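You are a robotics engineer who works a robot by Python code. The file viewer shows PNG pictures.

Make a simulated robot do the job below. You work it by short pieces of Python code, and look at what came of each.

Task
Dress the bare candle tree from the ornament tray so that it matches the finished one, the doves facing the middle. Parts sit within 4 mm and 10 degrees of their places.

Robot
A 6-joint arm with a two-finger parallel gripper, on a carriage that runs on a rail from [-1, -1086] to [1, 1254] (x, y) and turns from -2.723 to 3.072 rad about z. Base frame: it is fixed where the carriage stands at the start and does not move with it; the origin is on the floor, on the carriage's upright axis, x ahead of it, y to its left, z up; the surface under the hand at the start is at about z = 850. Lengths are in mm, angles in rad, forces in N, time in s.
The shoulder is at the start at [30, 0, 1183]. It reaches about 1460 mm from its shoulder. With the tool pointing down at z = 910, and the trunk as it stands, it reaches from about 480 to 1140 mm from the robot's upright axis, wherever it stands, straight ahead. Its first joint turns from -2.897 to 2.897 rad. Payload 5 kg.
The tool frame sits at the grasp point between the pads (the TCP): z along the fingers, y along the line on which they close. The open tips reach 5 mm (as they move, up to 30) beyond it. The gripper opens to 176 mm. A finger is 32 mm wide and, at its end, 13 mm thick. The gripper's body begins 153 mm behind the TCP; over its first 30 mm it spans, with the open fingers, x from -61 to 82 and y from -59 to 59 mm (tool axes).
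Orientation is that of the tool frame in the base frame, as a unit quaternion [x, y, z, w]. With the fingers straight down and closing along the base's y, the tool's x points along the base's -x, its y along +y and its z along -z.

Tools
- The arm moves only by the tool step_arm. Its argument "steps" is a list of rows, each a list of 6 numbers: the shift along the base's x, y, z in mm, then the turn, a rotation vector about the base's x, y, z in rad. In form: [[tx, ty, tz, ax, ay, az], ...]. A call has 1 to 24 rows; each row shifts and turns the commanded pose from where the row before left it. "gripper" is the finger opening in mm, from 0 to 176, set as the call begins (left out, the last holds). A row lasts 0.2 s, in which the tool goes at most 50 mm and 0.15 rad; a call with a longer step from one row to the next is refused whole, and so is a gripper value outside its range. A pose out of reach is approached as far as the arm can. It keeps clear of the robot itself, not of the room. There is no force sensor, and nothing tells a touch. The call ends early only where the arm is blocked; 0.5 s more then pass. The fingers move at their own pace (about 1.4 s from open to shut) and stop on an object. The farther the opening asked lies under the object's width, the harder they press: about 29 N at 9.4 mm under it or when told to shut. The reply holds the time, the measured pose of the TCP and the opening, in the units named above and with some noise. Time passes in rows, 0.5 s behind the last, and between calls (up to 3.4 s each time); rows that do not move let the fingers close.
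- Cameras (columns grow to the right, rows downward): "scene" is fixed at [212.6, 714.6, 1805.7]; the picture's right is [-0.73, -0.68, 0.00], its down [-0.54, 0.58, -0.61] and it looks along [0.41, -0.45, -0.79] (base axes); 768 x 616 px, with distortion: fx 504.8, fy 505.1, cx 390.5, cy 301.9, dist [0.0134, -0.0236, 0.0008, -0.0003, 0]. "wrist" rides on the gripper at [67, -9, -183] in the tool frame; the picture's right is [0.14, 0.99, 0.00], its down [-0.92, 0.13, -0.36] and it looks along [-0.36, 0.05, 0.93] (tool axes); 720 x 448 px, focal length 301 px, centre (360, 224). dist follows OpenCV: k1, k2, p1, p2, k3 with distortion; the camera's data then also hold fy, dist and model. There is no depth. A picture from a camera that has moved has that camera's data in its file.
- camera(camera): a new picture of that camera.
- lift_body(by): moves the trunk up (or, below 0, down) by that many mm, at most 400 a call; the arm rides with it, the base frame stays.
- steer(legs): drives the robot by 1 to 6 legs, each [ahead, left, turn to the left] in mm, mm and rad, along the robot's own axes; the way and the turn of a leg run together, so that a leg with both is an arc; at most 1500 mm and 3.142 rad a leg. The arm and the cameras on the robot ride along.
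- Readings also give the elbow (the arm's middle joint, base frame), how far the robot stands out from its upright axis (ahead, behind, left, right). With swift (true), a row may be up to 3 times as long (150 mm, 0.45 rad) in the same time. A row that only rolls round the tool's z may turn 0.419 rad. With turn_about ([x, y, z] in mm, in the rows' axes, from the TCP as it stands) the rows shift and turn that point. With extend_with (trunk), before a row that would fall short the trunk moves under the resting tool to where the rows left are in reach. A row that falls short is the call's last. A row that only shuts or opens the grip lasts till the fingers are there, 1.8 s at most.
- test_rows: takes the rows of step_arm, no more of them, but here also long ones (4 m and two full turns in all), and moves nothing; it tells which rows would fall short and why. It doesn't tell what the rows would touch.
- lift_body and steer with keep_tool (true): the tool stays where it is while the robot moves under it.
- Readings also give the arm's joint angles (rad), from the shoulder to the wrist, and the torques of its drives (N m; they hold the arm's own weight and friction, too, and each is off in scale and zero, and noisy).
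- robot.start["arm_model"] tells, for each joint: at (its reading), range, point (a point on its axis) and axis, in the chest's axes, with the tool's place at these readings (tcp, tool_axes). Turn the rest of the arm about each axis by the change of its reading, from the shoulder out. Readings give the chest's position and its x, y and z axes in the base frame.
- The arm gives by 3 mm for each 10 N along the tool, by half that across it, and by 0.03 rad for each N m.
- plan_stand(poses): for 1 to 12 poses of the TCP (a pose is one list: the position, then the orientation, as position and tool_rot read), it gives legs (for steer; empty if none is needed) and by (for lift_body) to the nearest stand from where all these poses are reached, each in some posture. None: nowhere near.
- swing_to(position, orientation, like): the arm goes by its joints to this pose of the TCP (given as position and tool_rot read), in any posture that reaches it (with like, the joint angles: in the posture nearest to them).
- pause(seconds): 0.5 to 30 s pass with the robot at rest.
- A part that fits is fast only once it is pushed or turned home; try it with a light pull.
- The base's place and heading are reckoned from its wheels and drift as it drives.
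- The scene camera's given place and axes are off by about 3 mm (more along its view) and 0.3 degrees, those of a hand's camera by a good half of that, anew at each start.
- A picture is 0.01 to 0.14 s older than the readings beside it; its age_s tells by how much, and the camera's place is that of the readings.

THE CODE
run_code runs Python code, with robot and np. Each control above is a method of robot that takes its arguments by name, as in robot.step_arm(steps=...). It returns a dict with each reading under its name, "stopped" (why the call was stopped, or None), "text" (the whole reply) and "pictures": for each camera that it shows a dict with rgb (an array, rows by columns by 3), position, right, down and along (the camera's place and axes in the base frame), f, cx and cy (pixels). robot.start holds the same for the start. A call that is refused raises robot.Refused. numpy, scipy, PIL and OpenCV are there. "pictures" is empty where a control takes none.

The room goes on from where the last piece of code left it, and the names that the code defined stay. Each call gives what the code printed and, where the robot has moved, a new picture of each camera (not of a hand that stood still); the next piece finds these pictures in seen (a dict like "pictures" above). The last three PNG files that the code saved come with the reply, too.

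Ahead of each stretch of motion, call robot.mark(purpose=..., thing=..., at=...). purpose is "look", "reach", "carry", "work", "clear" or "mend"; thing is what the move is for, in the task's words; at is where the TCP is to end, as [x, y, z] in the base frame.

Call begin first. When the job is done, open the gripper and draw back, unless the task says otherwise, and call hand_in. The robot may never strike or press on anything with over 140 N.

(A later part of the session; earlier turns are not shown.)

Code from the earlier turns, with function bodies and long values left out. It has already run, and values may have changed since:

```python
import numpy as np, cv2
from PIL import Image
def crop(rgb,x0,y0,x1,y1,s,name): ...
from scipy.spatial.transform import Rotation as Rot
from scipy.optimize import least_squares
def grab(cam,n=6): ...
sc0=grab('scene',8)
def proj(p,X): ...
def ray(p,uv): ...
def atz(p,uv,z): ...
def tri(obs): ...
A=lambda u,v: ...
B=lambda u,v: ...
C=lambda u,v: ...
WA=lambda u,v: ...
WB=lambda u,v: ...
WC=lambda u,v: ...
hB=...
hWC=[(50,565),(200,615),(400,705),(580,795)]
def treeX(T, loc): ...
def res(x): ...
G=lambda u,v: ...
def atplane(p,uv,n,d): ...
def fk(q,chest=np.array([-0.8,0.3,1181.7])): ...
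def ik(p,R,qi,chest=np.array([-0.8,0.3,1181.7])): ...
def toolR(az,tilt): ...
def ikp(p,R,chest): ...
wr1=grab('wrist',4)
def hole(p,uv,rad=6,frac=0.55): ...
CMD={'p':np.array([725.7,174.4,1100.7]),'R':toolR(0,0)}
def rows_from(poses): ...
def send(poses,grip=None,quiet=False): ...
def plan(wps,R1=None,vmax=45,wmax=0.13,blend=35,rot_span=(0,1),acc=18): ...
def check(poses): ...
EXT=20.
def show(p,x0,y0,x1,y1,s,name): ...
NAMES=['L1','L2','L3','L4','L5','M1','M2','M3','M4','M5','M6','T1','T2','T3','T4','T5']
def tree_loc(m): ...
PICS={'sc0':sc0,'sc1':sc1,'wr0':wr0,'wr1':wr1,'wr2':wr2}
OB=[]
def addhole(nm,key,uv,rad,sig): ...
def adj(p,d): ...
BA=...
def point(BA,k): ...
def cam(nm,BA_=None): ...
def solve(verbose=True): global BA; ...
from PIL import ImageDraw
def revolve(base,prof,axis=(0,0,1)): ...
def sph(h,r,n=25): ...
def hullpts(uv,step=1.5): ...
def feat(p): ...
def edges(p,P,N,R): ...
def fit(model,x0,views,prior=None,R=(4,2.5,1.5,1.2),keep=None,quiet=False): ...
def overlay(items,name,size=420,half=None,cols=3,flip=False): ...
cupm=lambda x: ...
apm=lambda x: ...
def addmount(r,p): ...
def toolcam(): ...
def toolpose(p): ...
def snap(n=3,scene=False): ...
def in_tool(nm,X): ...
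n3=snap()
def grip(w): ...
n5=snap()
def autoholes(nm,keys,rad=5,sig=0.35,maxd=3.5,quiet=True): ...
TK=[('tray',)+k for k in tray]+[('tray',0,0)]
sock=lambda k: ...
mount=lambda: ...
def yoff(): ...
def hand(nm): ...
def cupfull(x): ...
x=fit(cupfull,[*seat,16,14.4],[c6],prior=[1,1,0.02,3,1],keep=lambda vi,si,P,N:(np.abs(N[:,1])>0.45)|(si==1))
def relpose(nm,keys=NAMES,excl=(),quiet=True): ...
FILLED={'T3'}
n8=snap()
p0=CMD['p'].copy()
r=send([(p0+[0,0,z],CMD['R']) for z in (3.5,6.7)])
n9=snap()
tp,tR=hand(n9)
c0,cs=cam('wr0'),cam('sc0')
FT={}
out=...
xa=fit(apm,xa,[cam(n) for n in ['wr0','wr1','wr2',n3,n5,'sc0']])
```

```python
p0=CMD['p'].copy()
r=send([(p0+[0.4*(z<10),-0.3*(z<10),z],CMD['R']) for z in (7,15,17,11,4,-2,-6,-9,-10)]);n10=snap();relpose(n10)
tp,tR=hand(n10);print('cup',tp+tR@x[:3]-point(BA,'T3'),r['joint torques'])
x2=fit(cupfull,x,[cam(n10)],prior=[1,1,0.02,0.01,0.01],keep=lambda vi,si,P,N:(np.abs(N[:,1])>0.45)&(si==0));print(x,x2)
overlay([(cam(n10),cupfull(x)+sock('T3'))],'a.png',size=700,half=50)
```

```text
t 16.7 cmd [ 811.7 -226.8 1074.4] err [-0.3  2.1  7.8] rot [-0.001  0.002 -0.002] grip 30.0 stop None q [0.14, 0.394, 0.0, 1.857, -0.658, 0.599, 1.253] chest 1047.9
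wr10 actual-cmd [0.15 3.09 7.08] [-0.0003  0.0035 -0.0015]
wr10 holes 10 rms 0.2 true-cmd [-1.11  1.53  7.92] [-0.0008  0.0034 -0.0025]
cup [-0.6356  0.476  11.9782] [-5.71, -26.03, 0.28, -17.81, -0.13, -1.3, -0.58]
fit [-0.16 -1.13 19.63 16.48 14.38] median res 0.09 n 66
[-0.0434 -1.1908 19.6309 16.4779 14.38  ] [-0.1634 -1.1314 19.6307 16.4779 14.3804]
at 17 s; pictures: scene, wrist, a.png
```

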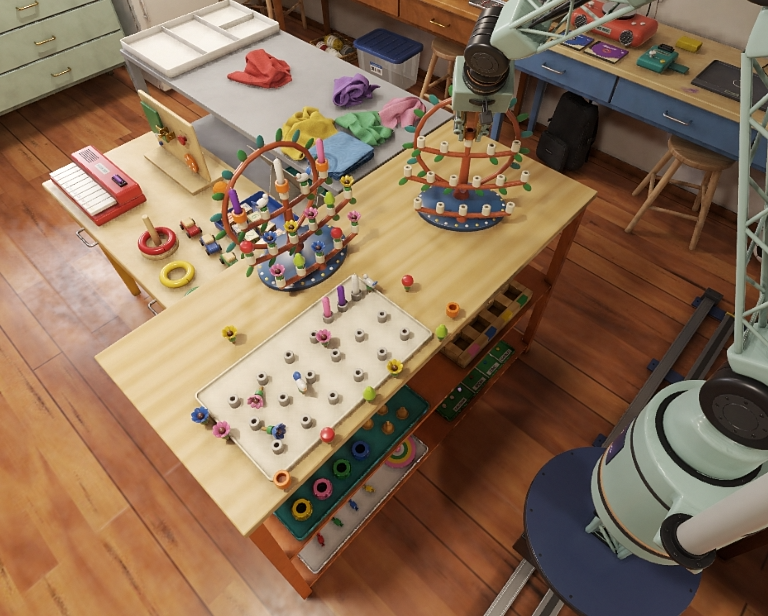

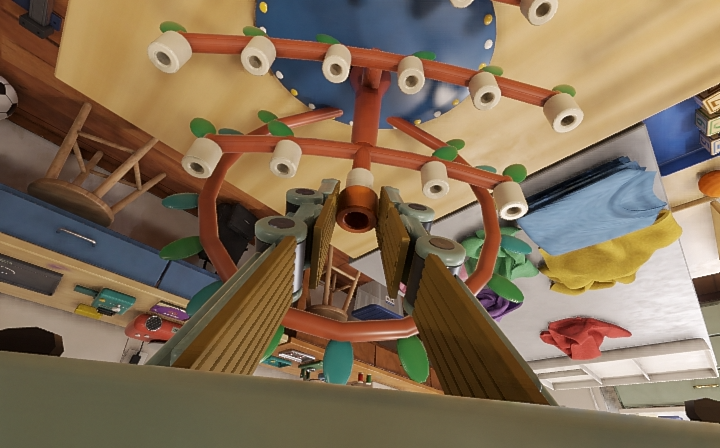

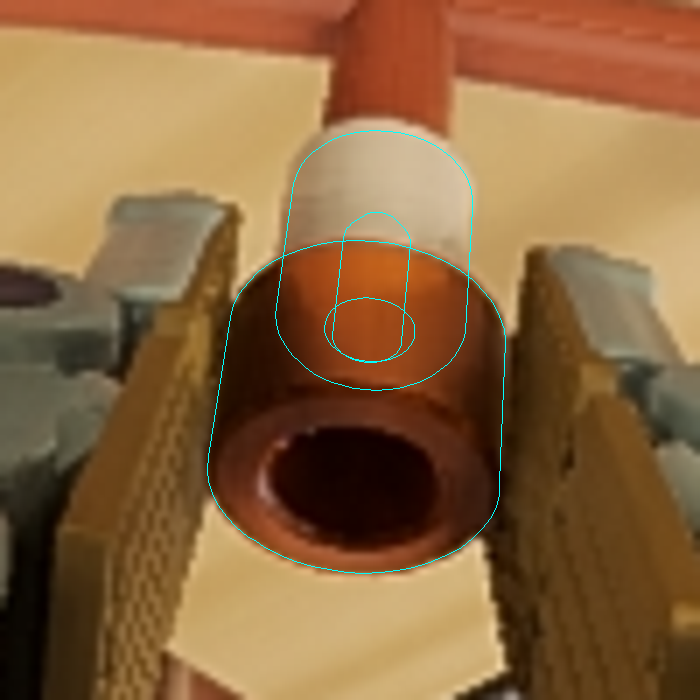

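```python
p0=CMD['p'].copy()
r=send([(p0+[0,0,z],CMD['R']) for z in (5,9,11)]);n11=snap();relpose(n11)
tp,tR=hand(n11);print('cup',tp+tR@x[:3]-point(BA,'T3'),r['joint torques'])
x2=fit(cupfull,x,[cam(n11)],prior=[1,1,0.02,0.01,0.01],keep=lambda vi,si,P,N:(np.abs(N[:,1])>0.45)&(si==0));print(x,x2)
```

```text
t 17.5 cmd [ 811.7 -226.8 1085.4] err [-0.8 -0.3 -2.1] rot [ 0.004  0.008 -0.003] grip 30.0 stop None q [0.143, 0.393, 0.0, 1.848, -0.634, 0.607, 1.229] chest 1047.7
wr11 actual-cmd [-0.14  2.32 -1.01] [ 0.0069  0.0104 -0.0043]
wr11 holes 10 rms 0.17 true-cmd [-0.97  0.95 -1.01] [ 0.0063  0.0105 -0.0043]
cup [-0.636   0.0131 13.9449] [-4.53, -38.85, 0.35, -32.59, -1.75, -2.11, -0.71]
fit [-0.17 -1.15 19.63 16.48 14.38] median res 0.08 n 65
[-0.0434 -1.1908 19.6309 16.4779 14.38  ] [-0.1711 -1.1505 19.631  16.4779 14.3799]
at 18 s; pictures: scene, wrist
```

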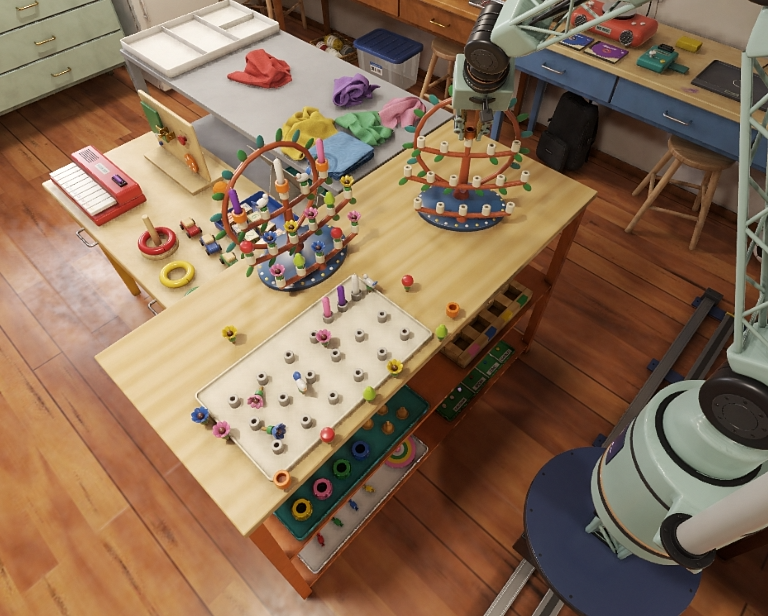

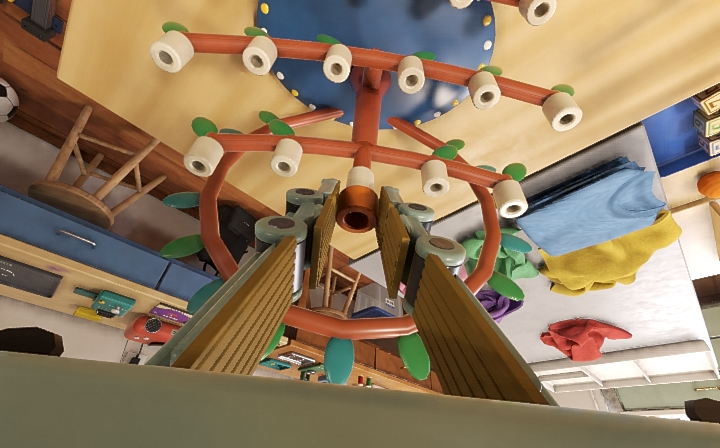

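```python
def tl(loc): return treeX(BA['T'],loc)
hp={'wr6':[(222,170),(223,195),(231,222),(247,246),(340,287),(380,290),(478,243),(489,215),(488,185),(478,165),(335,99),(310,102),(398,107),(420,118),(240,137)],
    'wr7':[(213,185),(211,215),(218,245),(228,268),(320,315),(360,320),(400,316),(478,272),(488,240),(488,210),(335,110),(310,114),(395,121),(420,133),(228,160)]}
def hres(x):
    d,h,R,tilt=x;th=np.linspace(0,2*np.pi,3000);X=tl(np.stack([d+tilt*R*np.sin(th),R*np.cos(th),h+R*np.sin(th)],-1));o=[]
    for n,pts in list(hp.items())+[('sc0',[B(*q) for q in hB]),('wr0',[WC(*q) for q in hWC])]:
        uv=proj(cam(n),X)
        for q in pts: o.append(np.min(np.linalg.norm(uv-np.array(q),axis=1))*(2 if n=='sc0' else 1))
    return o
rh=least_squares(hres,[145,1000,135,0.01],diff_step=1e-3,loss='soft_l1');print(rh.x,np.round(rh.fun,1));HOOP=rh.x
im=Image.fromarray(PICS['wr7']['rgb'].astype(np.uint8)).resize((1440,896),Image.BICUBIC);dd=ImageDraw.Draw(im)
th=np.linspace(0,2*np.pi,200);d_,h_,R_,t_=HOOP
dd.line([tuple(a) for a in proj(cam('wr7'),tl(np.stack([d_+t_*R_*np.sin(th),R_*np.cos(th),h_+R_*np.sin(th)],-1)))*2],fill=(0,255,255));im.save('a.png')
show(wr1,555,125,625,195,12,'b.png');show(sc0,280,360,320,400,20,'c.png')
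```

```text
[151.0159 997.5963 135.1115   0.0035] [0.8 0.4 1.7 3.9 0.1 0.5 1.  1.  0.7 0.1 0.3 0.3 1.2 1.1 0.2 0.7 0.3 2.4 6.7 0.1 0.2 0.7 1.8 1.6 1.1 2.  0.1 0.1 1.8 1.6 0.4 0.3 0.7 1.6 0.3 0.4 0.6 0.8 1.5 0.4 1.4 3.6 1.1 0.2 0.1 1.1 1.6 1.2 3.2]
at 18 s; pictures: a.png, b.png, c.png
```

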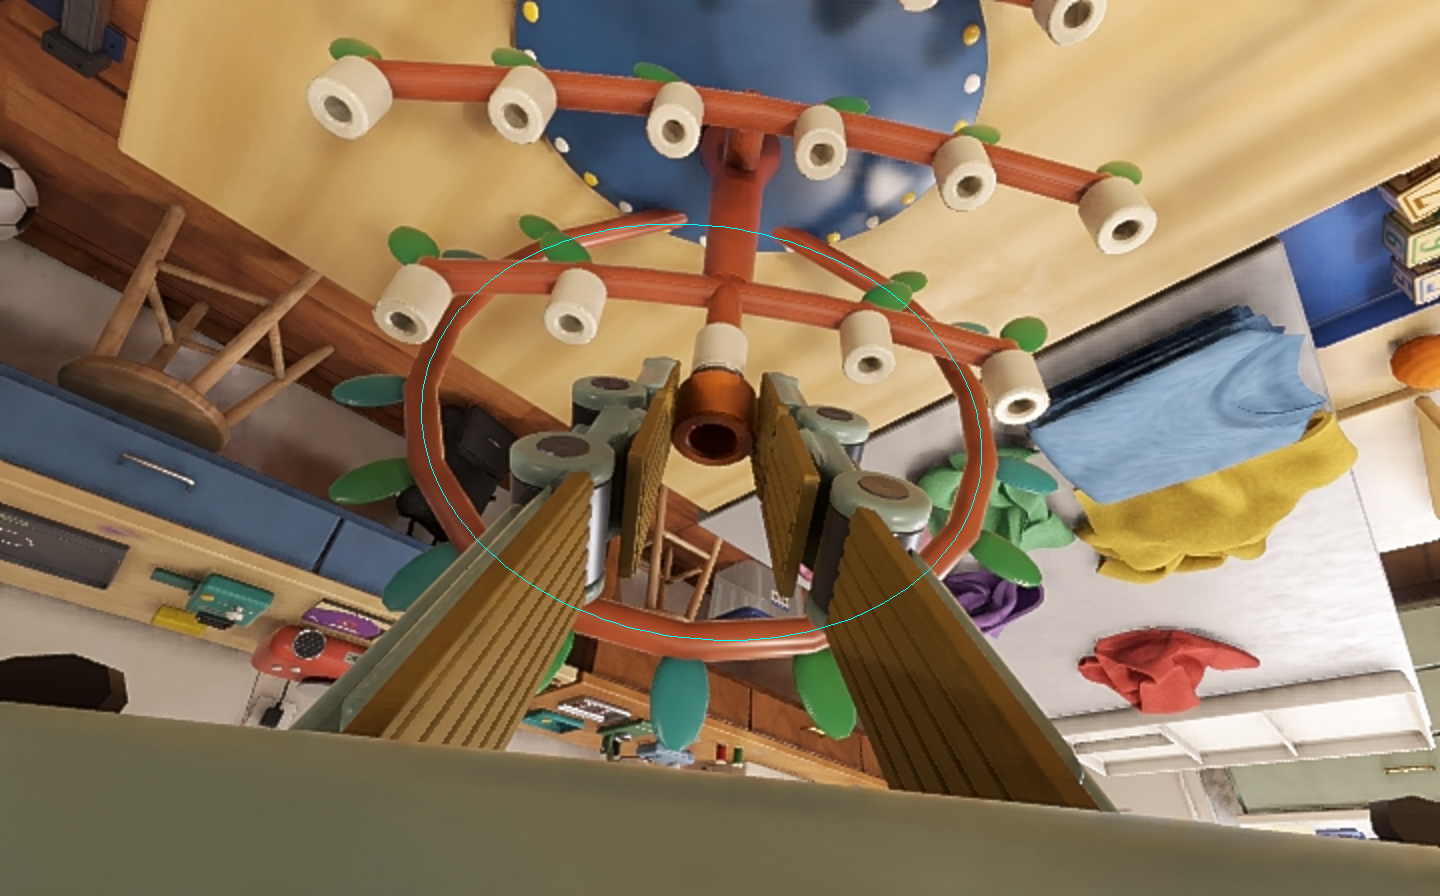

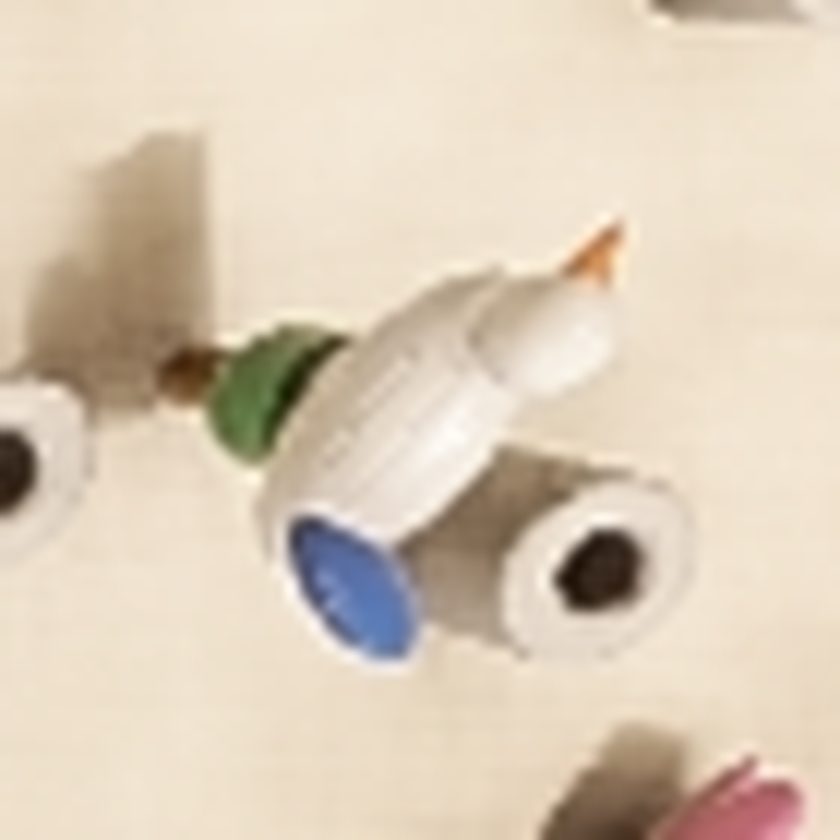

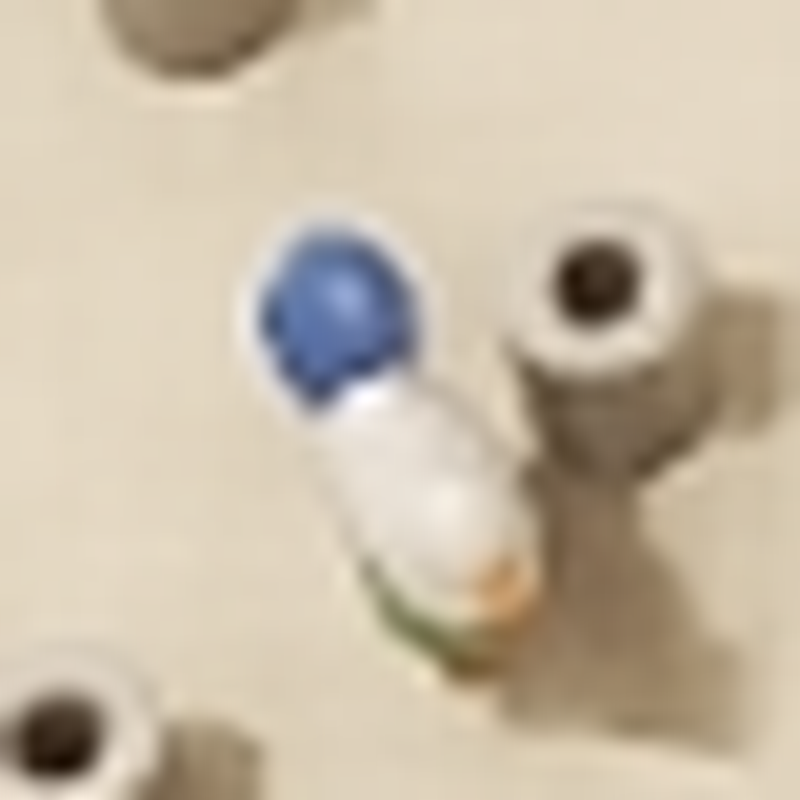

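```python
robot.mark(purpose="clear",thing="candle cup",at=list(CMD['p'].round(0)))
grip(42);n12=snap();relpose(n12)
tp,tR=hand(n12)
m=lambda y:cupm([y[0],y[1],y[2]-9.9,y[2]+9.9,14.22]);h=point(BA,'T3')
y=fit(m,h+[0,0,12.5],[cam(n12)],prior=[1,1,2]);print(y-h,'fingers y',in_tool(n12,y))
c1,c0,cs=cam('wr1'),cam('wr0'),cam('sc0')
W1=lambda u,v:np.array([555+u/12,125+v/12]);SS=lambda u,v:np.array([280+u/20,360+v/20])
for k,(a,b) in {'beak':((621,224),(512,603)),'tail':((352,588),(335,312)),'head':((543,338),(460,525)),'body':((390,410),(415,490)),'peg':((185,376),(475,660))}.items():
    print(k,*tri([(c1,W1(*a)),(cs,SS(*b))]))
for k,(a,b) in {'doveLhead':(A(450,460),WA(955,890)),'doveRhead':(A(652,333),WA(578,845)),'doveLbody':(A(435,497),WA(995,858)),'doveRbody':(A(682,343),WA(535,808)),'doveRtail':(A(710,305),WA(462,825)),'doveRbeak':(A(632,352),WA(627,848))}.items():
    print(k,tri([(cs,a),(c0,b)])[0]-[1003.8,213.1,point(BA,'T2')[2]])
```

```text
grip 42.0 t 18.3 None
wr12 actual-cmd [ 1.13  1.86 -0.01] [-0.003   0.0043 -0.0034]
wr12 holes 10 rms 0.17 true-cmd [0.31 0.85 0.16] [-0.003   0.0044 -0.0041]
fit [ 813.94 -231.78 1068.26] median res 0.08 n 102
[-2.4972  2.4549 14.8653] fingers y [[ 3.7199 -2.0412 17.884 ]]
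beak [657.5732 474.7528 902.8322] [array([0.2, 0.6]), array([0.4, 0.2])]
tail [697.2508 464.5203 900.0298] [array([0.1, 0.3]), array([0.2, 0.1])]
head [669.1535 472.3585 901.5073] [array([0.1, 0.1]), array([0.1, 0.1])]
body [680.1225 469.349  889.8166] [array([0.3, 1.1]), array([0.6, 0.3])]
peg [680.0138 469.471  855.1002] [array([-0. , -0.2]), array([-0.1, -0. ])]
doveLhead [ 1.9417 47.9808 28.9672]
doveRhead [ -1.1737 -48.4676  31.9105]
doveLbody [-0.4207 59.0211 19.4227]
doveRbody [ -1.9141 -60.6062  21.0941]
doveRtail [ -0.1064 -77.9942  27.9632]
doveRbeak [ -2.8289 -36.3253  31.7208]
at 18 s; pictures: scene, wrist
```

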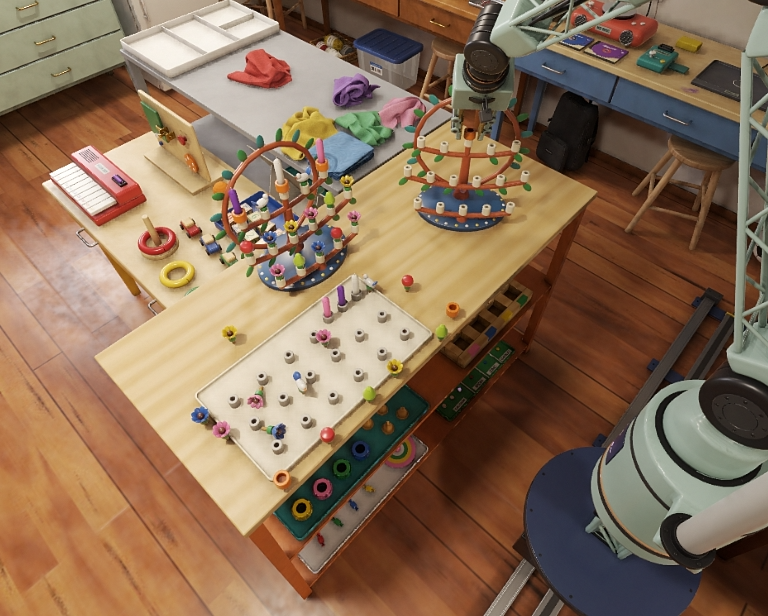

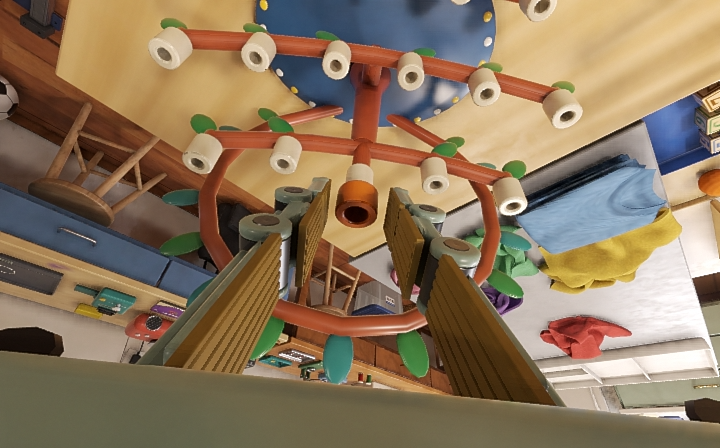

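```python
FILLED={'T3'}
gB=np.array([680.1,469.4,890.5]);RB=toolR(-14.5,30)
pre=gB-EXT*RB[:,2]+[0,0,45]
robot.mark(purpose="reach",thing="dove",at=list((gB-EXT*RB[:,2]).round(0)))
back=CMD['p']-60*CMD['R'][:,2]
ps=plan([back,pre+[5,-70,45],pre],RB,rot_span=(0.08,0.95));check(ps)
r=send(ps);n13=snap();relpose(n13,TK,quiet=False)
show(PICS[n13],280,100,440,240,7,'a.png')
```

```text
rows 20 max dq [0.06 0.05 0.   0.04 0.03 0.04 0.06] min q5 0.58 q6 1.21 1.81 end [-0.82  0.54  0.    1.93 -0.89  0.6   1.81]
t 22.8 cmd [670.4 471.9 952.8] err [ 2.7 -0.4 -1.9] rot [-0.008  0.002 -0.004] grip 42.0 stop None q [-0.82, 0.548, 0.0, 1.92, -0.892, 0.607, 1.808] chest 1048.3
wr13 actual-cmd [ 1.31 -0.54 -0.02] [-0.0088  0.0013 -0.0061]
('tray', 0, 1) [-2.6   0.91] 0.99 105 True
('tray', 0, 2) [-2.15  0.99] 1.04 120 True
('tray', 0, 3) [-1.63  1.19] 1.05 139 True
('tray', 0, 4) [-1.24  1.36] 1.07 161 True
('tray', 0, 5) [-0.69  1.59] 1.06 189 True
('tray', 1, 0) [-2.24  1.21] 0.88 51 True
('tray', 1, 1) [-1.98  1.33] 0.97 56 True
('tray', 1, 2) [-1.56  1.35] 0.99 63 True
('tray', 1, 3) [-1.38  1.5 ] 1.03 70 True
('tray', 1, 4) [-1.    1.62] 1.04 79 True
('tray', 1, 5) [-0.67  1.7 ] 1.03 90 True
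('tray', 2, 2) [-4.83 -1.16] 1.22 37 False
('tray', 2, 3) [-1.11  1.6 ] 0.98 40 True
('tray', 2, 4) [-2.37  0.26] 6.97 45 False
('tray', 2, 5) [-0.67  1.76] 0.95 49 True
('tray', 0, 0) [-2.9   1.04] 0.95 92 True
wr13 holes 14 rms 0.1 true-cmd [ 1.42  0.31 -1.83] [-0.0084  0.0023 -0.005 ]
at 23 s; pictures: scene, wrist, a.png
```

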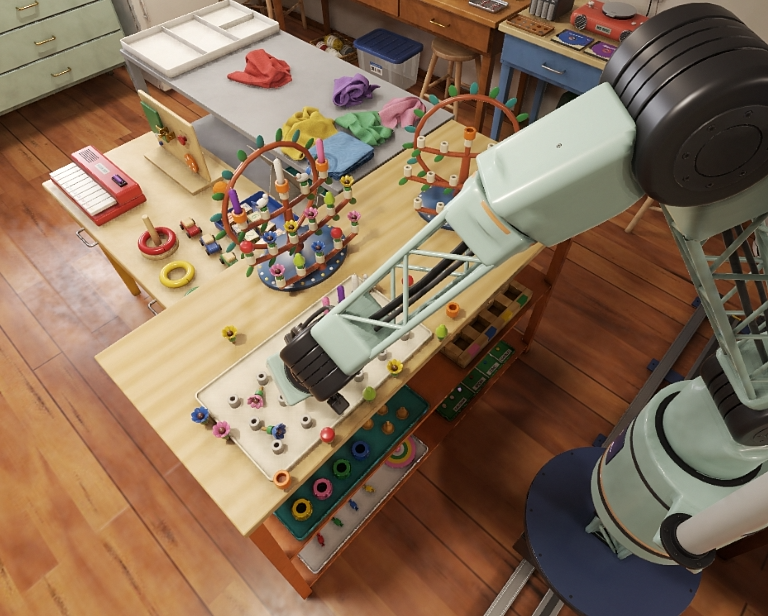

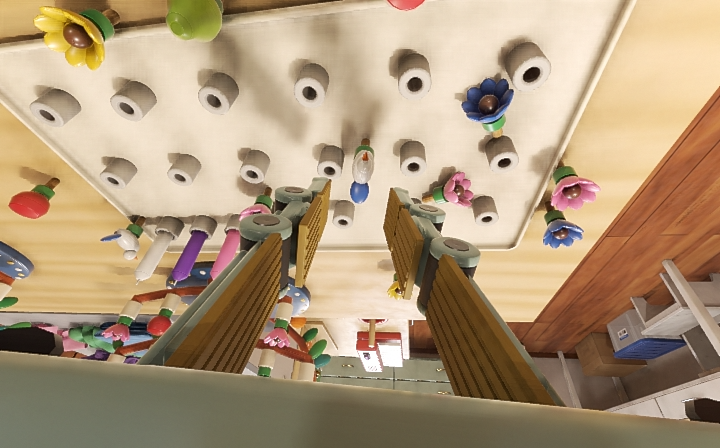

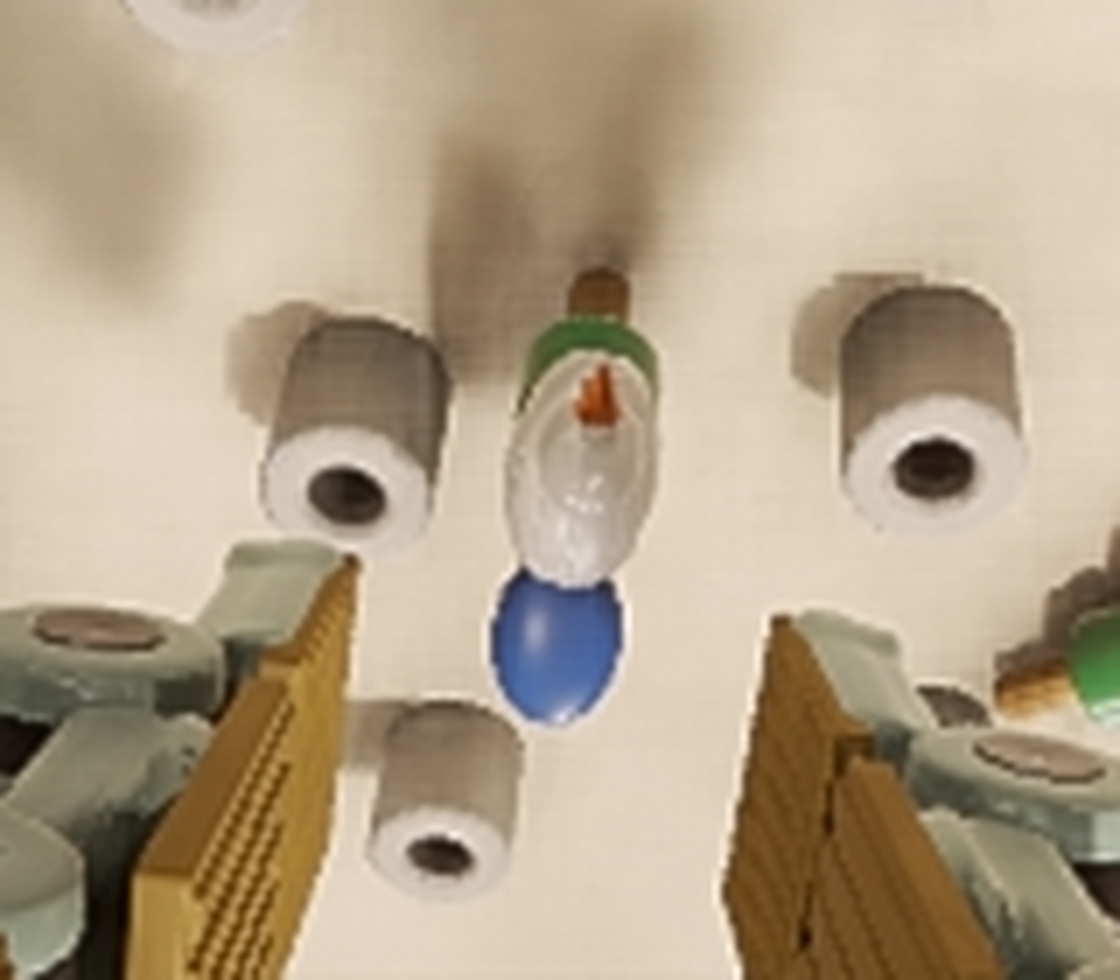

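```python
solve();
_u=np.array([[np.cos(a)*np.cos(b),np.sin(a)*np.cos(b),np.sin(b)] for a in np.linspace(0,2*np.pi,28,endpoint=False) for b in np.linspace(-np.pi/2,np.pi/2,15)])
def ell(c,r,pitch=0): return (_u*r)@Rot.from_rotvec([0,pitch,0]).as_matrix().T+c
DS=np.array([37.5,16.5,9.0,9.0, -18,9.5,9.5,8,2.5,0.7, 11.3,11.7,6, 8.3,16.5,24.5,22.5,12])
def dove_local(s):
    zb,a,b,c,tx,tz,ta,tb,tc_,tp_,hx,hz,hr,cr,c0,c1,bx,bz=s
    return [revolve([hx+hr-1.5,0,zb+bz],[(0,2.6),(bx-hx-hr+1.5,0.2)],axis=(1,0,0)),ell([hx,0,zb+hz],[hr]*3),ell([0,0,zb],[a,b,c]),ell([tx,0,zb+tz],[ta,tb,tc_],tp_),revolve([0,0,0],[(c0,cr),(c1,cr)]),revolve([0,0,0],[(0,2.4),(1.6,3.6),(c0,3.6)])]
def place(sets,p,R): return [X@R.T+p for X in sets]
Rz=lambda d:Rot.from_rotvec([0,0,np.radians(d)]).as_matrix()
dm=lambda x:place(dove_local(x[4:]),x[:3],Rz(x[3]))
V=[cam(n) for n in [n13,'wr1','wr0','sc0']]
xd=fit(dm,[680.1,469.4,853,165.5,*DS],V,prior=[3,3,1.5,5]+[1,2,1,1,2,2,2,1.5,1,.3,1.5,1.5,1,1,1,2,1.5,1.5],R=(2.5,2,1.5,1.2,1.2))
overlay([(c,dm(xd)) for c in V],'a.png',cols=2,size=550)
```

```text
sc [ 1.6452 -1.5742  5.2221  0.0041  0.0038  0.0003] +- [1.6253 1.7588 1.6045 0.0014 0.0014 0.0008]
wr [-0.1255  0.4359  1.1245  0.0034  0.006  -0.0008] +- [0.6815 0.8983 1.012  0.0012 0.0008 0.0007]
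tray [620.3076 222.8075  -0.011   69.8899  71.864  877.9679] +- [0.4587 0.75   0.0008 0.094  0.0777 1.2484]
T [ 754.4959 -155.4165   -0.8924] +- [0.6108 0.8484 0.001 ]
m [  60.1616   60.0246   59.9007   50.131   100.0156  913.0438  916.9882  929.6792  967.5923  975.7241  991.7076 1053.7797 1033.1029 1045.1652] +- [0.1488 0.1094 0.1903 0.5405 0.7258 1.3701 1.351  1.3772 1.2567 1.2613 1.2544 1.2964 1.3054 1.2904]
sc0 30 rms 0.09 max 0.3 []
wr0 23 rms 0.08 max 0.18 [-0.1969  0.0092  0.278  -0.0001 -0.0011 -0.0006]
wr1 18 rms 0.07 max 0.17 [-0.2225 -0.3856  0.2414  0.0006 -0.0006 -0.0007]
wr2 3 rms 0.3 max 0.58 [ 0.224   0.7664 -0.1714 -0.0006  0.0005  0.0003]
wr3 4 rms 0.16 max 0.33 [ 0.2587  0.3668 -0.4652 -0.0002  0.0003  0.0003]
wr5 4 rms 0.17 max 0.34 [ 0.0225 -0.0328 -0.3072  0.0002  0.0001  0.0001]
wr6 11 rms 0.16 max 0.57 [ 0.8716  0.2982  0.0056 -0.0005  0.0011  0.0002]
wr7 10 rms 0.13 max 0.29 [ 0.0809 -0.1882  0.1794  0.0001  0.0003  0.0001]
wr8 10 rms 0.2 max 0.66 [ 0.6241  0.0085 -0.2978  0.0001  0.0012  0.0001]
wr9 10 rms 0.13 max 0.25 [-0.074  -0.4561 -0.1247  0.0006 -0.0002  0.0005]
wr10 10 rms 0.18 max 0.48 [-1.0017  0.4303 -0.2185 -0.0004 -0.001   0.0002]
wr11 10 rms 0.16 max 0.31 [-0.6433 -0.0272  0.3587 -0.0003 -0.0003 -0.0005]
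wr12 10 rms 0.14 max 0.33 [-0.407   0.0073  0.0781  0.0001 -0.0004  0.0002]
wr13 14 rms 0.11 max 0.25 [ 0.33   -0.8032  0.4857  0.0008  0.0006 -0.0004]
fit [679.75 469.48 856.01 165.05  35.29  15.61   8.82  10.25 -17.55   8.8   10.26   7.53   1.72   0.96  12.5   11.45   7.13   7.66  16.76  24.5   22.93  10.94] median res 0.18 n 450
at 23 s; pictures: a.png
```

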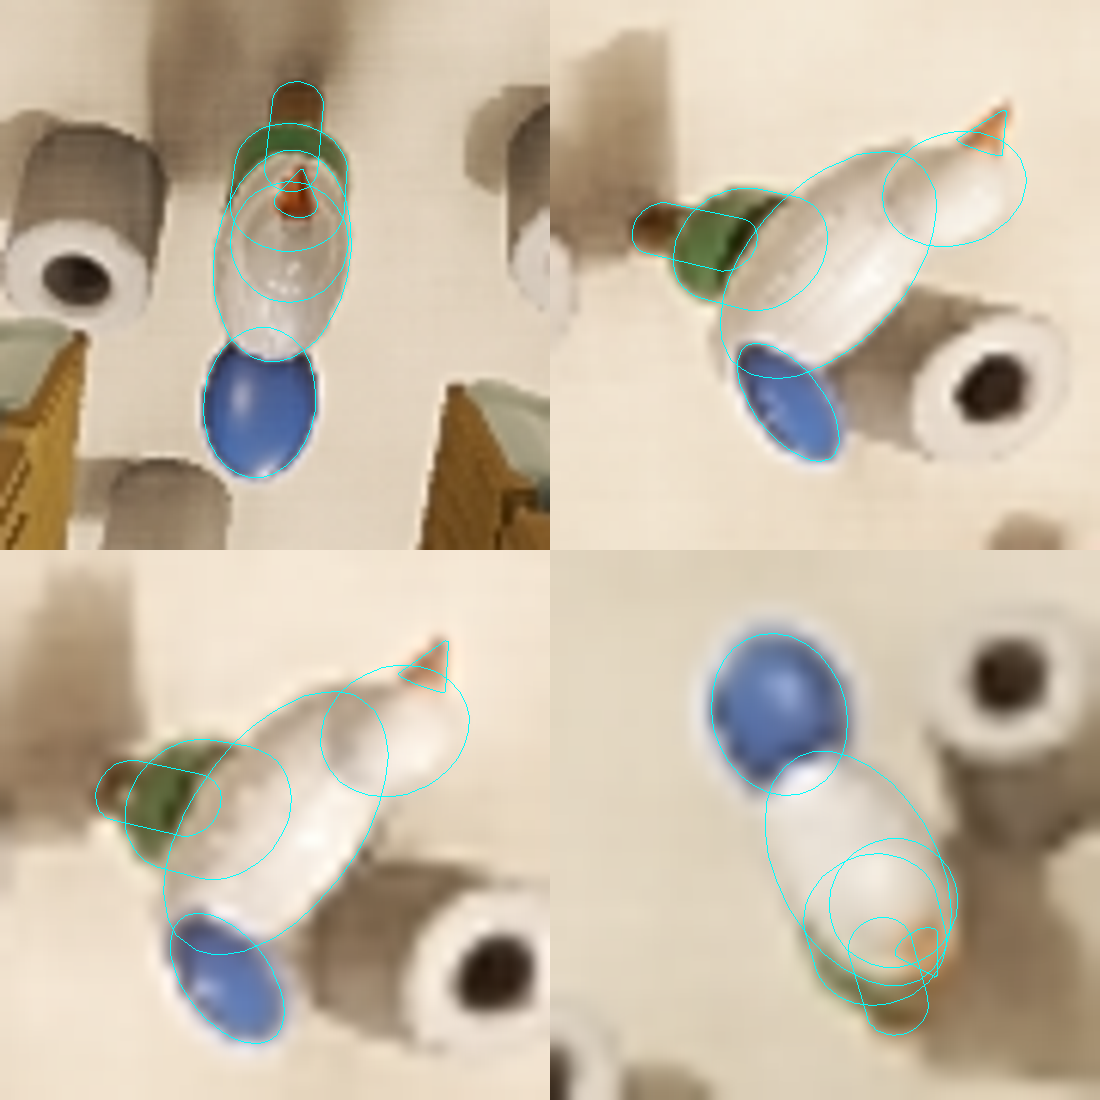

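```python
DS=xd[4:].copy()
def descend(nm,g,seat=(0,0,EXT),grip_=None,R1=None):
    tp,tR=hand(nm);s=np.array(seat,float)+[0,yoff(),0]
    R1=CMD['R'] if R1 is None else R1
    tR1=R1@CMD['R'].T@tR
    d=np.array(g)-(tp+tR1@s)
    return send(plan([CMD['p']+[d[0],d[1],d[2]*0.35],CMD['p']+d],R1,vmax=25,acc=12,blend=10),grip=grip_)
gB=xd[:3]+[0,0,DS[0]]
descend(n13,gB,grip_=31)
n14=snap();relpose(n14,TK)
dmf=lambda x:place(dove_local(DS),[x[0],x[1],xd[2]],Rz(x[2]))
y=fit(dmf,[xd[0],xd[1],xd[3]],[cam(n14)],R=(2,1.5,1.2));print(in_tool(n14,[y[0],y[1],gB[2]]),yoff(),np.degrees(np.arctan2(-hand(n14)[1][0,1],hand(n14)[1][1,1])))
overlay([(cam(n14),dmf(y))],'a.png',size=700,half=55)
```

```text
t 23.8 cmd [669.1 472.9 909.7] err [-0.3 -0.9 -1.2] rot [-0.001 -0.009 -0.002] grip 30.6 stop None q [-0.824, 0.595, 0.0, 1.953, -1.002, 0.559, 1.941] chest 1048.3
wr14 actual-cmd [ 0.86 -0.1  -1.03] [-0.0044 -0.0041 -0.0038]
wr14 holes 10 rms 0.09 true-cmd [ 0.34 -0.06 -0.39] [-0.0041 -0.0041 -0.0046]
fit [679.75 469.61 165.05] median res 0.19 n 197
[[-0.2028 -0.397  20.9913]] -0.5282409651985294 -14.766348039566383
at 24 s; pictures: scene, wrist, a.png
```

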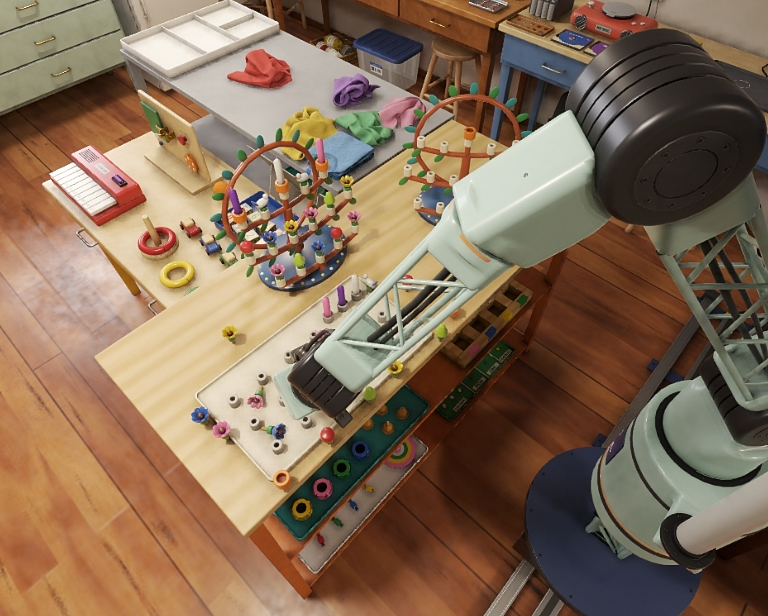

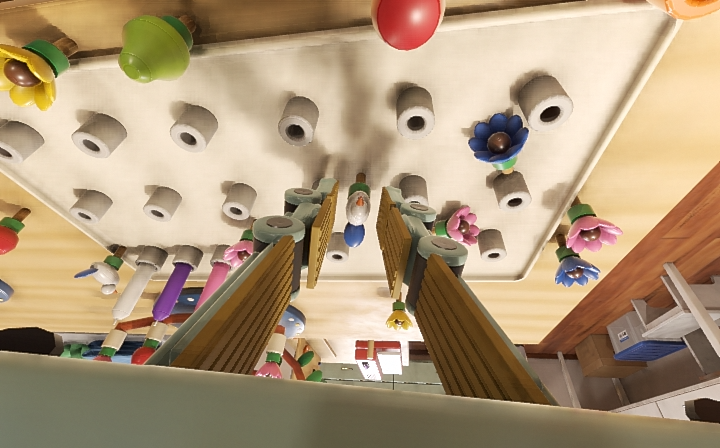

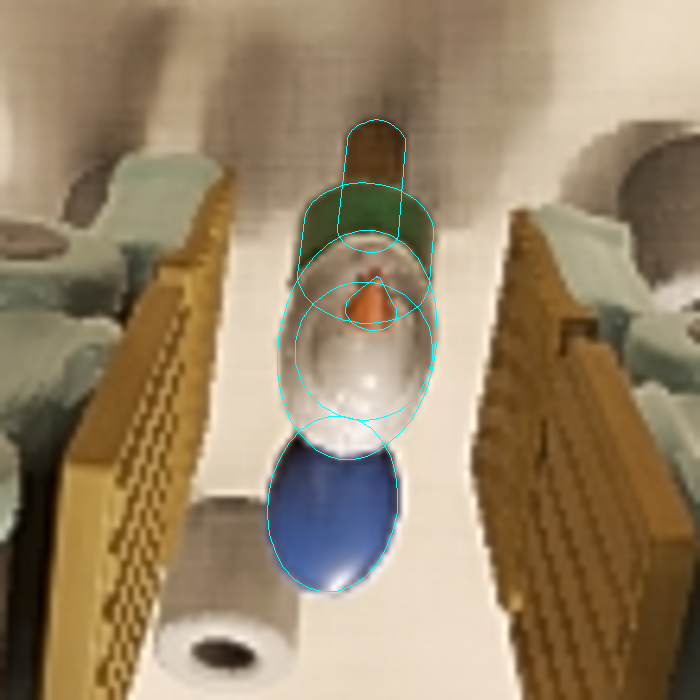

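```python
LOOSE={'cup1':[578,103,878,15],'cup2':[565,617,878,15],'pear1':[553,174,888,14],'pear2':[565,391,888,14],'apple1':[705.8,116.8,889,14],'apple2':[562,507,889,14],'yel1':[568,313,888,18],
'pink1':[731,362,890,18],'pink2':[718,638,888,18],'blue1':[773,648,888,18],'doveA':[783,183,892,20],'cw':[780,221,900,9],'cv':[780,264,900,9],'cp':[781,307,900,9],'pinkL':[750,545,868,20],'blueL':[655,560,868,20]}
X=atz(cam('sc0'),C(238,293),888);LOOSE['yel2']=[*X,18];print(X)
PLACED={'T3':'cup'}
TFIN=np.array([903.8,213.3,0.0])
def obstacles(skip=()):
    O=[]
    def add(n,P,r):
        if n not in skip:
            for q in np.atleast_2d(P): O.append((n,*q,r))
    for k,v in LOOSE.items():
        if k in('cw','cv','cp'): add(k,[[v[0],v[1],z] for z in range(865,940,8)],8)
        else: add(k,v[:3],v[3])
    for k in TK: add('traypeg',[point(BA,k)-[0,0,z] for z in (7,14)],11.5)
    loc=tree_loc(BA['m']);th=np.linspace(0,2*np.pi,90)
    for nm,T in (('bare',BA['T']),('fin',TFIN)):
        for k,l in loc.items():
            add(nm+k,treeX(T,[np.array(l)-[0,0,z] for z in (8,16,26)]),12)
            kind=PLACED.get(k) if nm=='bare' else ('candle' if k in('T1','T3','T5') else 'x')
            if kind: add(nm+k+'part',treeX(T,[np.array(l)+[0,0,z] for z in ((12,) if kind in('cup','candle') else (14,26))]),17 if kind!='dove' else 15)
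            if kind=='dove': add(nm+k+'part',treeX(T,[np.array(l)+[0,s,30] for s in(-18,18)]),9)
            if kind=='candle': add(nm+k+'candle',treeX(T,[np.array(l)+[0,0,z] for z in range(24,84,8)]),8)
        add(nm+'hoop',treeX(T,np.stack([151+0*th,137*np.cos(th),998+137*np.sin(th)],-1)),6.5)
        for rr in (152,165): add(nm+'leaves',treeX(T,np.stack([151+0*th,rr*np.cos(th),998+rr*np.sin(th)],-1)),5)
    return [o[0] for o in O],np.array([o[1:] for o in O],float)
def boxes(w):
    Bx=[([-61,-59,-262],[61,59,-153]),([50,-32,-235],[105,14,-165]),([-65,-65,-400],[65,65,-262])]
    for s in (1,-1):
        for (y0,y1,z0,z1,hx) in [(0,13,5,30,16),(0,20,-7,5,16),(0,31,-79,-7,19),(-3,31,-115,-79,17),(-6,30,-153,-115,17)]:
            a,b=sorted([s*(w/2+y0),s*(w/2+y1)]);Bx.append(([-hx,a,z0],[hx,b,z1]))
    return np.array(Bx,float)
def clearance(poses,w,skip=(),held=None,top=3):
    names,O=obstacles(skip);Bx=boxes(w);best={};seq=[(CMD['p'],CMD['R'])]+list(poses);zmin=1e9
    for i in range(1,len(seq)):
        for a in (0.33,0.66,1):
            p=seq[i-1][0]*(1-a)+seq[i][0]*a;R=Rot.from_rotvec(Rot.from_matrix(seq[i][1]@seq[i-1][1].T).as_rotvec()*a).as_matrix()@seq[i-1][1]
            L=(O[:,:3]-p)@R;d=np.linalg.norm(np.maximum(0,np.maximum(Bx[None,:,0]-L[:,None],L[:,None]-Bx[None,:,1])),axis=2).min(1)-O[:,3]
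            if held is not None: d=np.minimum(d,(np.linalg.norm(L[:,None]-held[None,:,:3],axis=2)-held[None,:,3]).min(1)-O[:,3])
            for j in np.where(d<40)[0]:
                if d[j]<best.get(names[j],(99,))[0]: best[names[j]]=(round(d[j],1),i)
            zmin=min(zmin,(p[2]+np.minimum(Bx[:,0]*R[2],Bx[:,1]*R[2]).sum(1)).min())
    print('clear',sorted(best.items(),key=lambda kv:kv[1][0])[:top],'lowest z',round(zmin,1))
HELD={}
def take(nm,local,p,R,gz):
    tp,tR=hand(nm);HELD.update(local=local,p=tR.T@(np.array(p)-tp),R=tR.T@R,gz=gz)
def held_sets(nm,x=np.zeros(6),ret=False):
    tp,tR=hand(nm);g=HELD['p']+HELD['R']@[0,0,HELD['gz']];dR=Rot.from_rotvec(x[3:]/30).as_matrix()
    R=dR@HELD['R'];p=g+x[:3]-R@[0,0,HELD['gz']]
    if ret: return p,R
    return place(HELD['local'],tp+tR@p,tR@R)
def held_fit(nm,prior=(.5,1,.3,2,2,2),keep=None,R=(3,2,1.5,1.2),commit=True,img='a.png',extra=[]):
    x=fit(lambda x:held_sets(nm,x),np.zeros(6),[cam(nm)],prior=prior,keep=keep,R=R,quiet=True)
    print('in-hand shift',x[:3].round(2),'turn deg',np.degrees(x[3:]/30).round(1))
    if img: overlay([(cam(nm),held_sets(nm,x)+extra)],img,size=640,half=48)
    if commit: HELD['p'],HELD['R']=held_sets(nm,x,True)
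    return x
def held_spheres(r=15): return np.array([[*(HELD['p']+HELD['R']@[0,0,z]),rr] for z,rr in [(3,4),(10,4),(20,8),(HELD['gz'],r)]])
take(n14,dove_local(DS),[y[0],y[1],xd[2]],Rz(y[2]),DS[0])
grip(4);n15=snap();relpose(n15,TK);held_fit(n15);
```

```text
[891.9728 491.7686 888.    ]
grip 17.8 t 24.6 None
wr15 actual-cmd [ 1.32 -0.63 -0.11] [ 0.0034  0.001  -0.0039]
wr15 holes 10 rms 0.27 true-cmd [ 0.14 -0.24  0.03] [ 0.0034  0.0016 -0.0048]
in-hand shift [ 0.27 -0.1   0.01] turn deg [ 0.  -0.3  0.4]
at 25 s; pictures: scene, wrist, a.png
```

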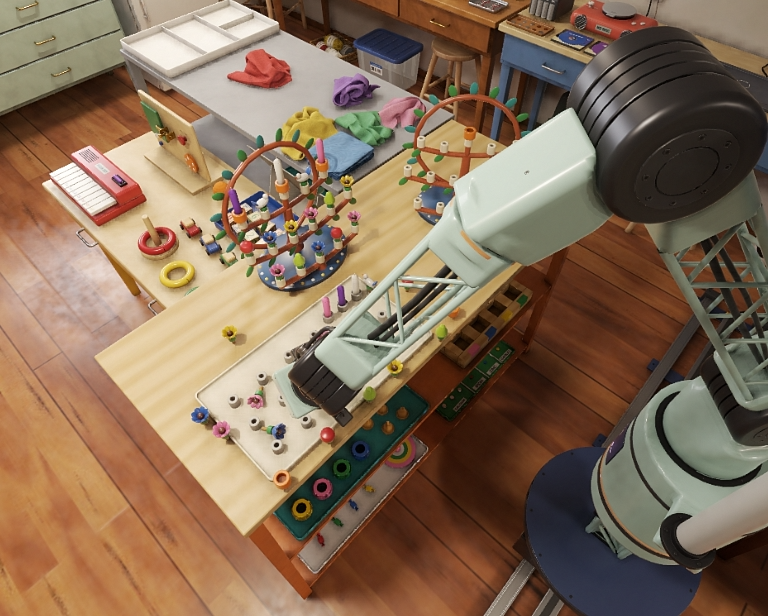

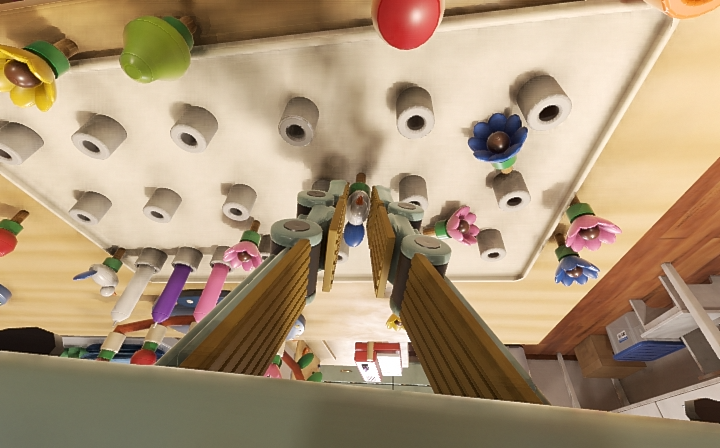

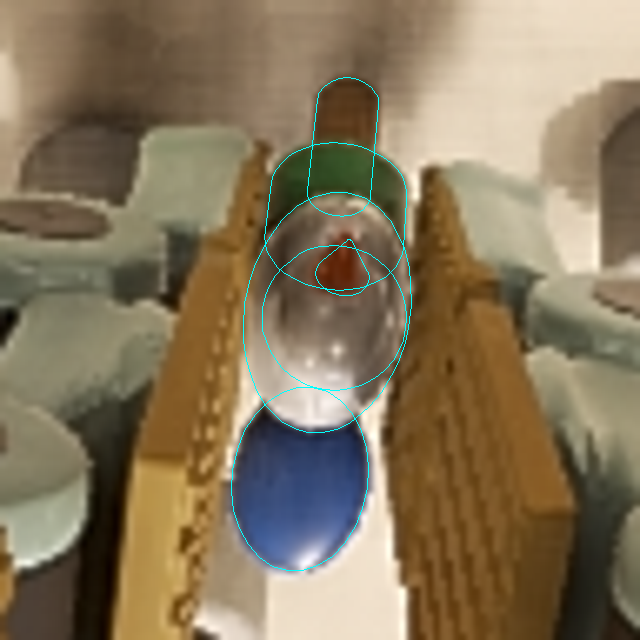

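```python
AZ=np.degrees(BA['T'][2]);FWD=np.array([np.cos(BA['T'][2]),np.sin(BA['T'][2]),0]);LAT=np.array([-FWD[1],FWD[0],0]);UP=np.array([0,0,1.])
R1=Rz(AZ-90)@HELD['R'].T;print(Rot.from_matrix(R1@toolR(AZ+90,30).T).as_rotvec())
pre=point(BA,'T2')+12*UP-R1@HELD['p']
ps=plan([CMD['p']+[0,-3,60],pre-95*FWD+30*UP,pre+0*UP],R1,rot_span=(0.08,0.85));check(ps)
clearance(ps,18,held=held_spheres(10),top=6)
clearance(ps+[(pre-28*UP,R1)],24,top=6)
```

```text
[-0.0047 -0.0043  0.0103]
rows 20 max dq [0.1  0.06 0.   0.07 0.48 0.1  0.64] min q5 0.19 q6 -1.5 1.93 end [ 0.41  0.48  0.    1.66  0.63  0.85 -1.5 ]
clear [('barehoop', (np.float64(4.8), 20)), ('bareleaves', (np.float64(6.3), 20)), ('bareT2', (np.float64(7.0), 20)), ('traypeg', (np.float64(11.6), 1)), ('bareT3part', (np.float64(25.5), 20))] lowest z 879.2
clear [('barehoop', (np.float64(1.8), 21)), ('bareleaves', (np.float64(3.3), 20)), ('bareT2', (np.float64(6.7), 21)), ('traypeg', (np.float64(10.1), 1)), ('bareT3part', (np.float64(11.8), 21)), ('bareT3', (np.float64(26.3), 21))] lowest z 879.2
at 25 s; pictures: none, as the robot has not moved
```

```python
def bump(ps,deg,span=(0.05,0.95)):
    n=len(ps);out=[]
    for i,(p,R) in enumerate(ps):
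        u=np.clip(((i+1)/n-span[0])/(span[1]-span[0]),0,1);out.append((p,R@Rot.from_rotvec([0,np.radians(deg)*np.sin(np.pi*u)**2,0]).as_matrix()))
    return out
print((toolR(0,30)@Rot.from_rotvec([0,0.3,0]).as_matrix())[:,2])
R1=Rot.from_rotvec(-LAT*np.radians(1.0)).as_matrix()@Rz(AZ-90)@HELD['R'].T
pre=point(BA,'T2')+12*UP-R1@HELD['p']
ps=bump(plan([CMD['p']+[0,-3,60],pre-95*FWD+30*UP,pre],R1,rot_span=(0.08,0.85),vmax=42),22,(0.1,0.9));check(ps)
clearance(ps,18,held=held_spheres(10),top=6)
rows=np.array(rows_from(ps));print(np.linalg.norm(rows[:,:3],axis=1).max(),np.linalg.norm(rows[:,3:],axis=1).max())
if np.linalg.norm(rows[:,3:],axis=1).max()<0.15:
    robot.mark(purpose="carry",thing="dove",at=list((pre-28*UP).round(0)))
    r=send(ps);n16=snap();relpose(n16,quiet=False);held_fit(n16,extra=sock('T2'))
    tp,tR=hand(n16);print('tip-hole',tp+tR@HELD['p']-point(BA,'T2'),'axis',tR@HELD['R'][:,2],'heading',np.degrees(np.arctan2(*(tR@HELD['R'][:,0])[[1,0]])))
```

```text
[ 0.2217  0.     -0.9751]
rows 21 max dq [0.09 0.05 0.   0.06 0.21 0.07 0.33] min q5 0.5 q6 -1.51 1.93 end [ 0.41  0.47  0.    1.67  0.64  0.83 -1.51]
clear [('barehoop', (np.float64(6.4), 21)), ('bareT2', (np.float64(7.0), 21)), ('bareleaves', (np.float64(8.2), 21)), ('traypeg', (np.float64(11.6), 1)), ('bareT3part', (np.float64(25.6), 21))] lowest z 879.2
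41.399835134121325 0.10000639653800336
t 29.3 cmd [ 854.9 -201.1 1098.6] err [ 2.3 -1.5 -0.5] rot [ 0.002 -0.    -0.001] grip 17.8 stop None q [0.412, 0.476, 0.0, 1.67, 0.639, 0.827, -1.508] chest 1048.3
wr16 actual-cmd [1.28 0.28 0.48] [-0.0004 -0.0021 -0.0007]
L1 [-0.36 -1.08] 0.95 40 True
L2 [-0.17 -0.83] 0.99 59 True
L3 [-0.   -0.87] 1.06 94 True
M1 [-1.65  3.27] 2.32 37 False
M2 [-0.4  -0.44] 0.91 56 True
M3 [-0.18 -0.52] 1.05 90 True
M4 [-0.2 -1.4] 0.92 161 True
T1 [0.23 6.7 ] 3.05 51 False
T2 [-0.79 -0.51] 1.01 85 True
wr16 holes 7 rms 0.22 true-cmd [1.46 0.98 0.47] [ 0.0003 -0.0025 -0.0006]
in-hand shift [ 0.01 -0.01 -0.02] turn deg [-0.2 -0.4  0.2]
tip-hole [ 1.6323  1.2538 12.5062] axis [-0.0148  0.0052  0.9999] heading -141.2045666361076
at 29 s; pictures: scene, wrist, a.png
```

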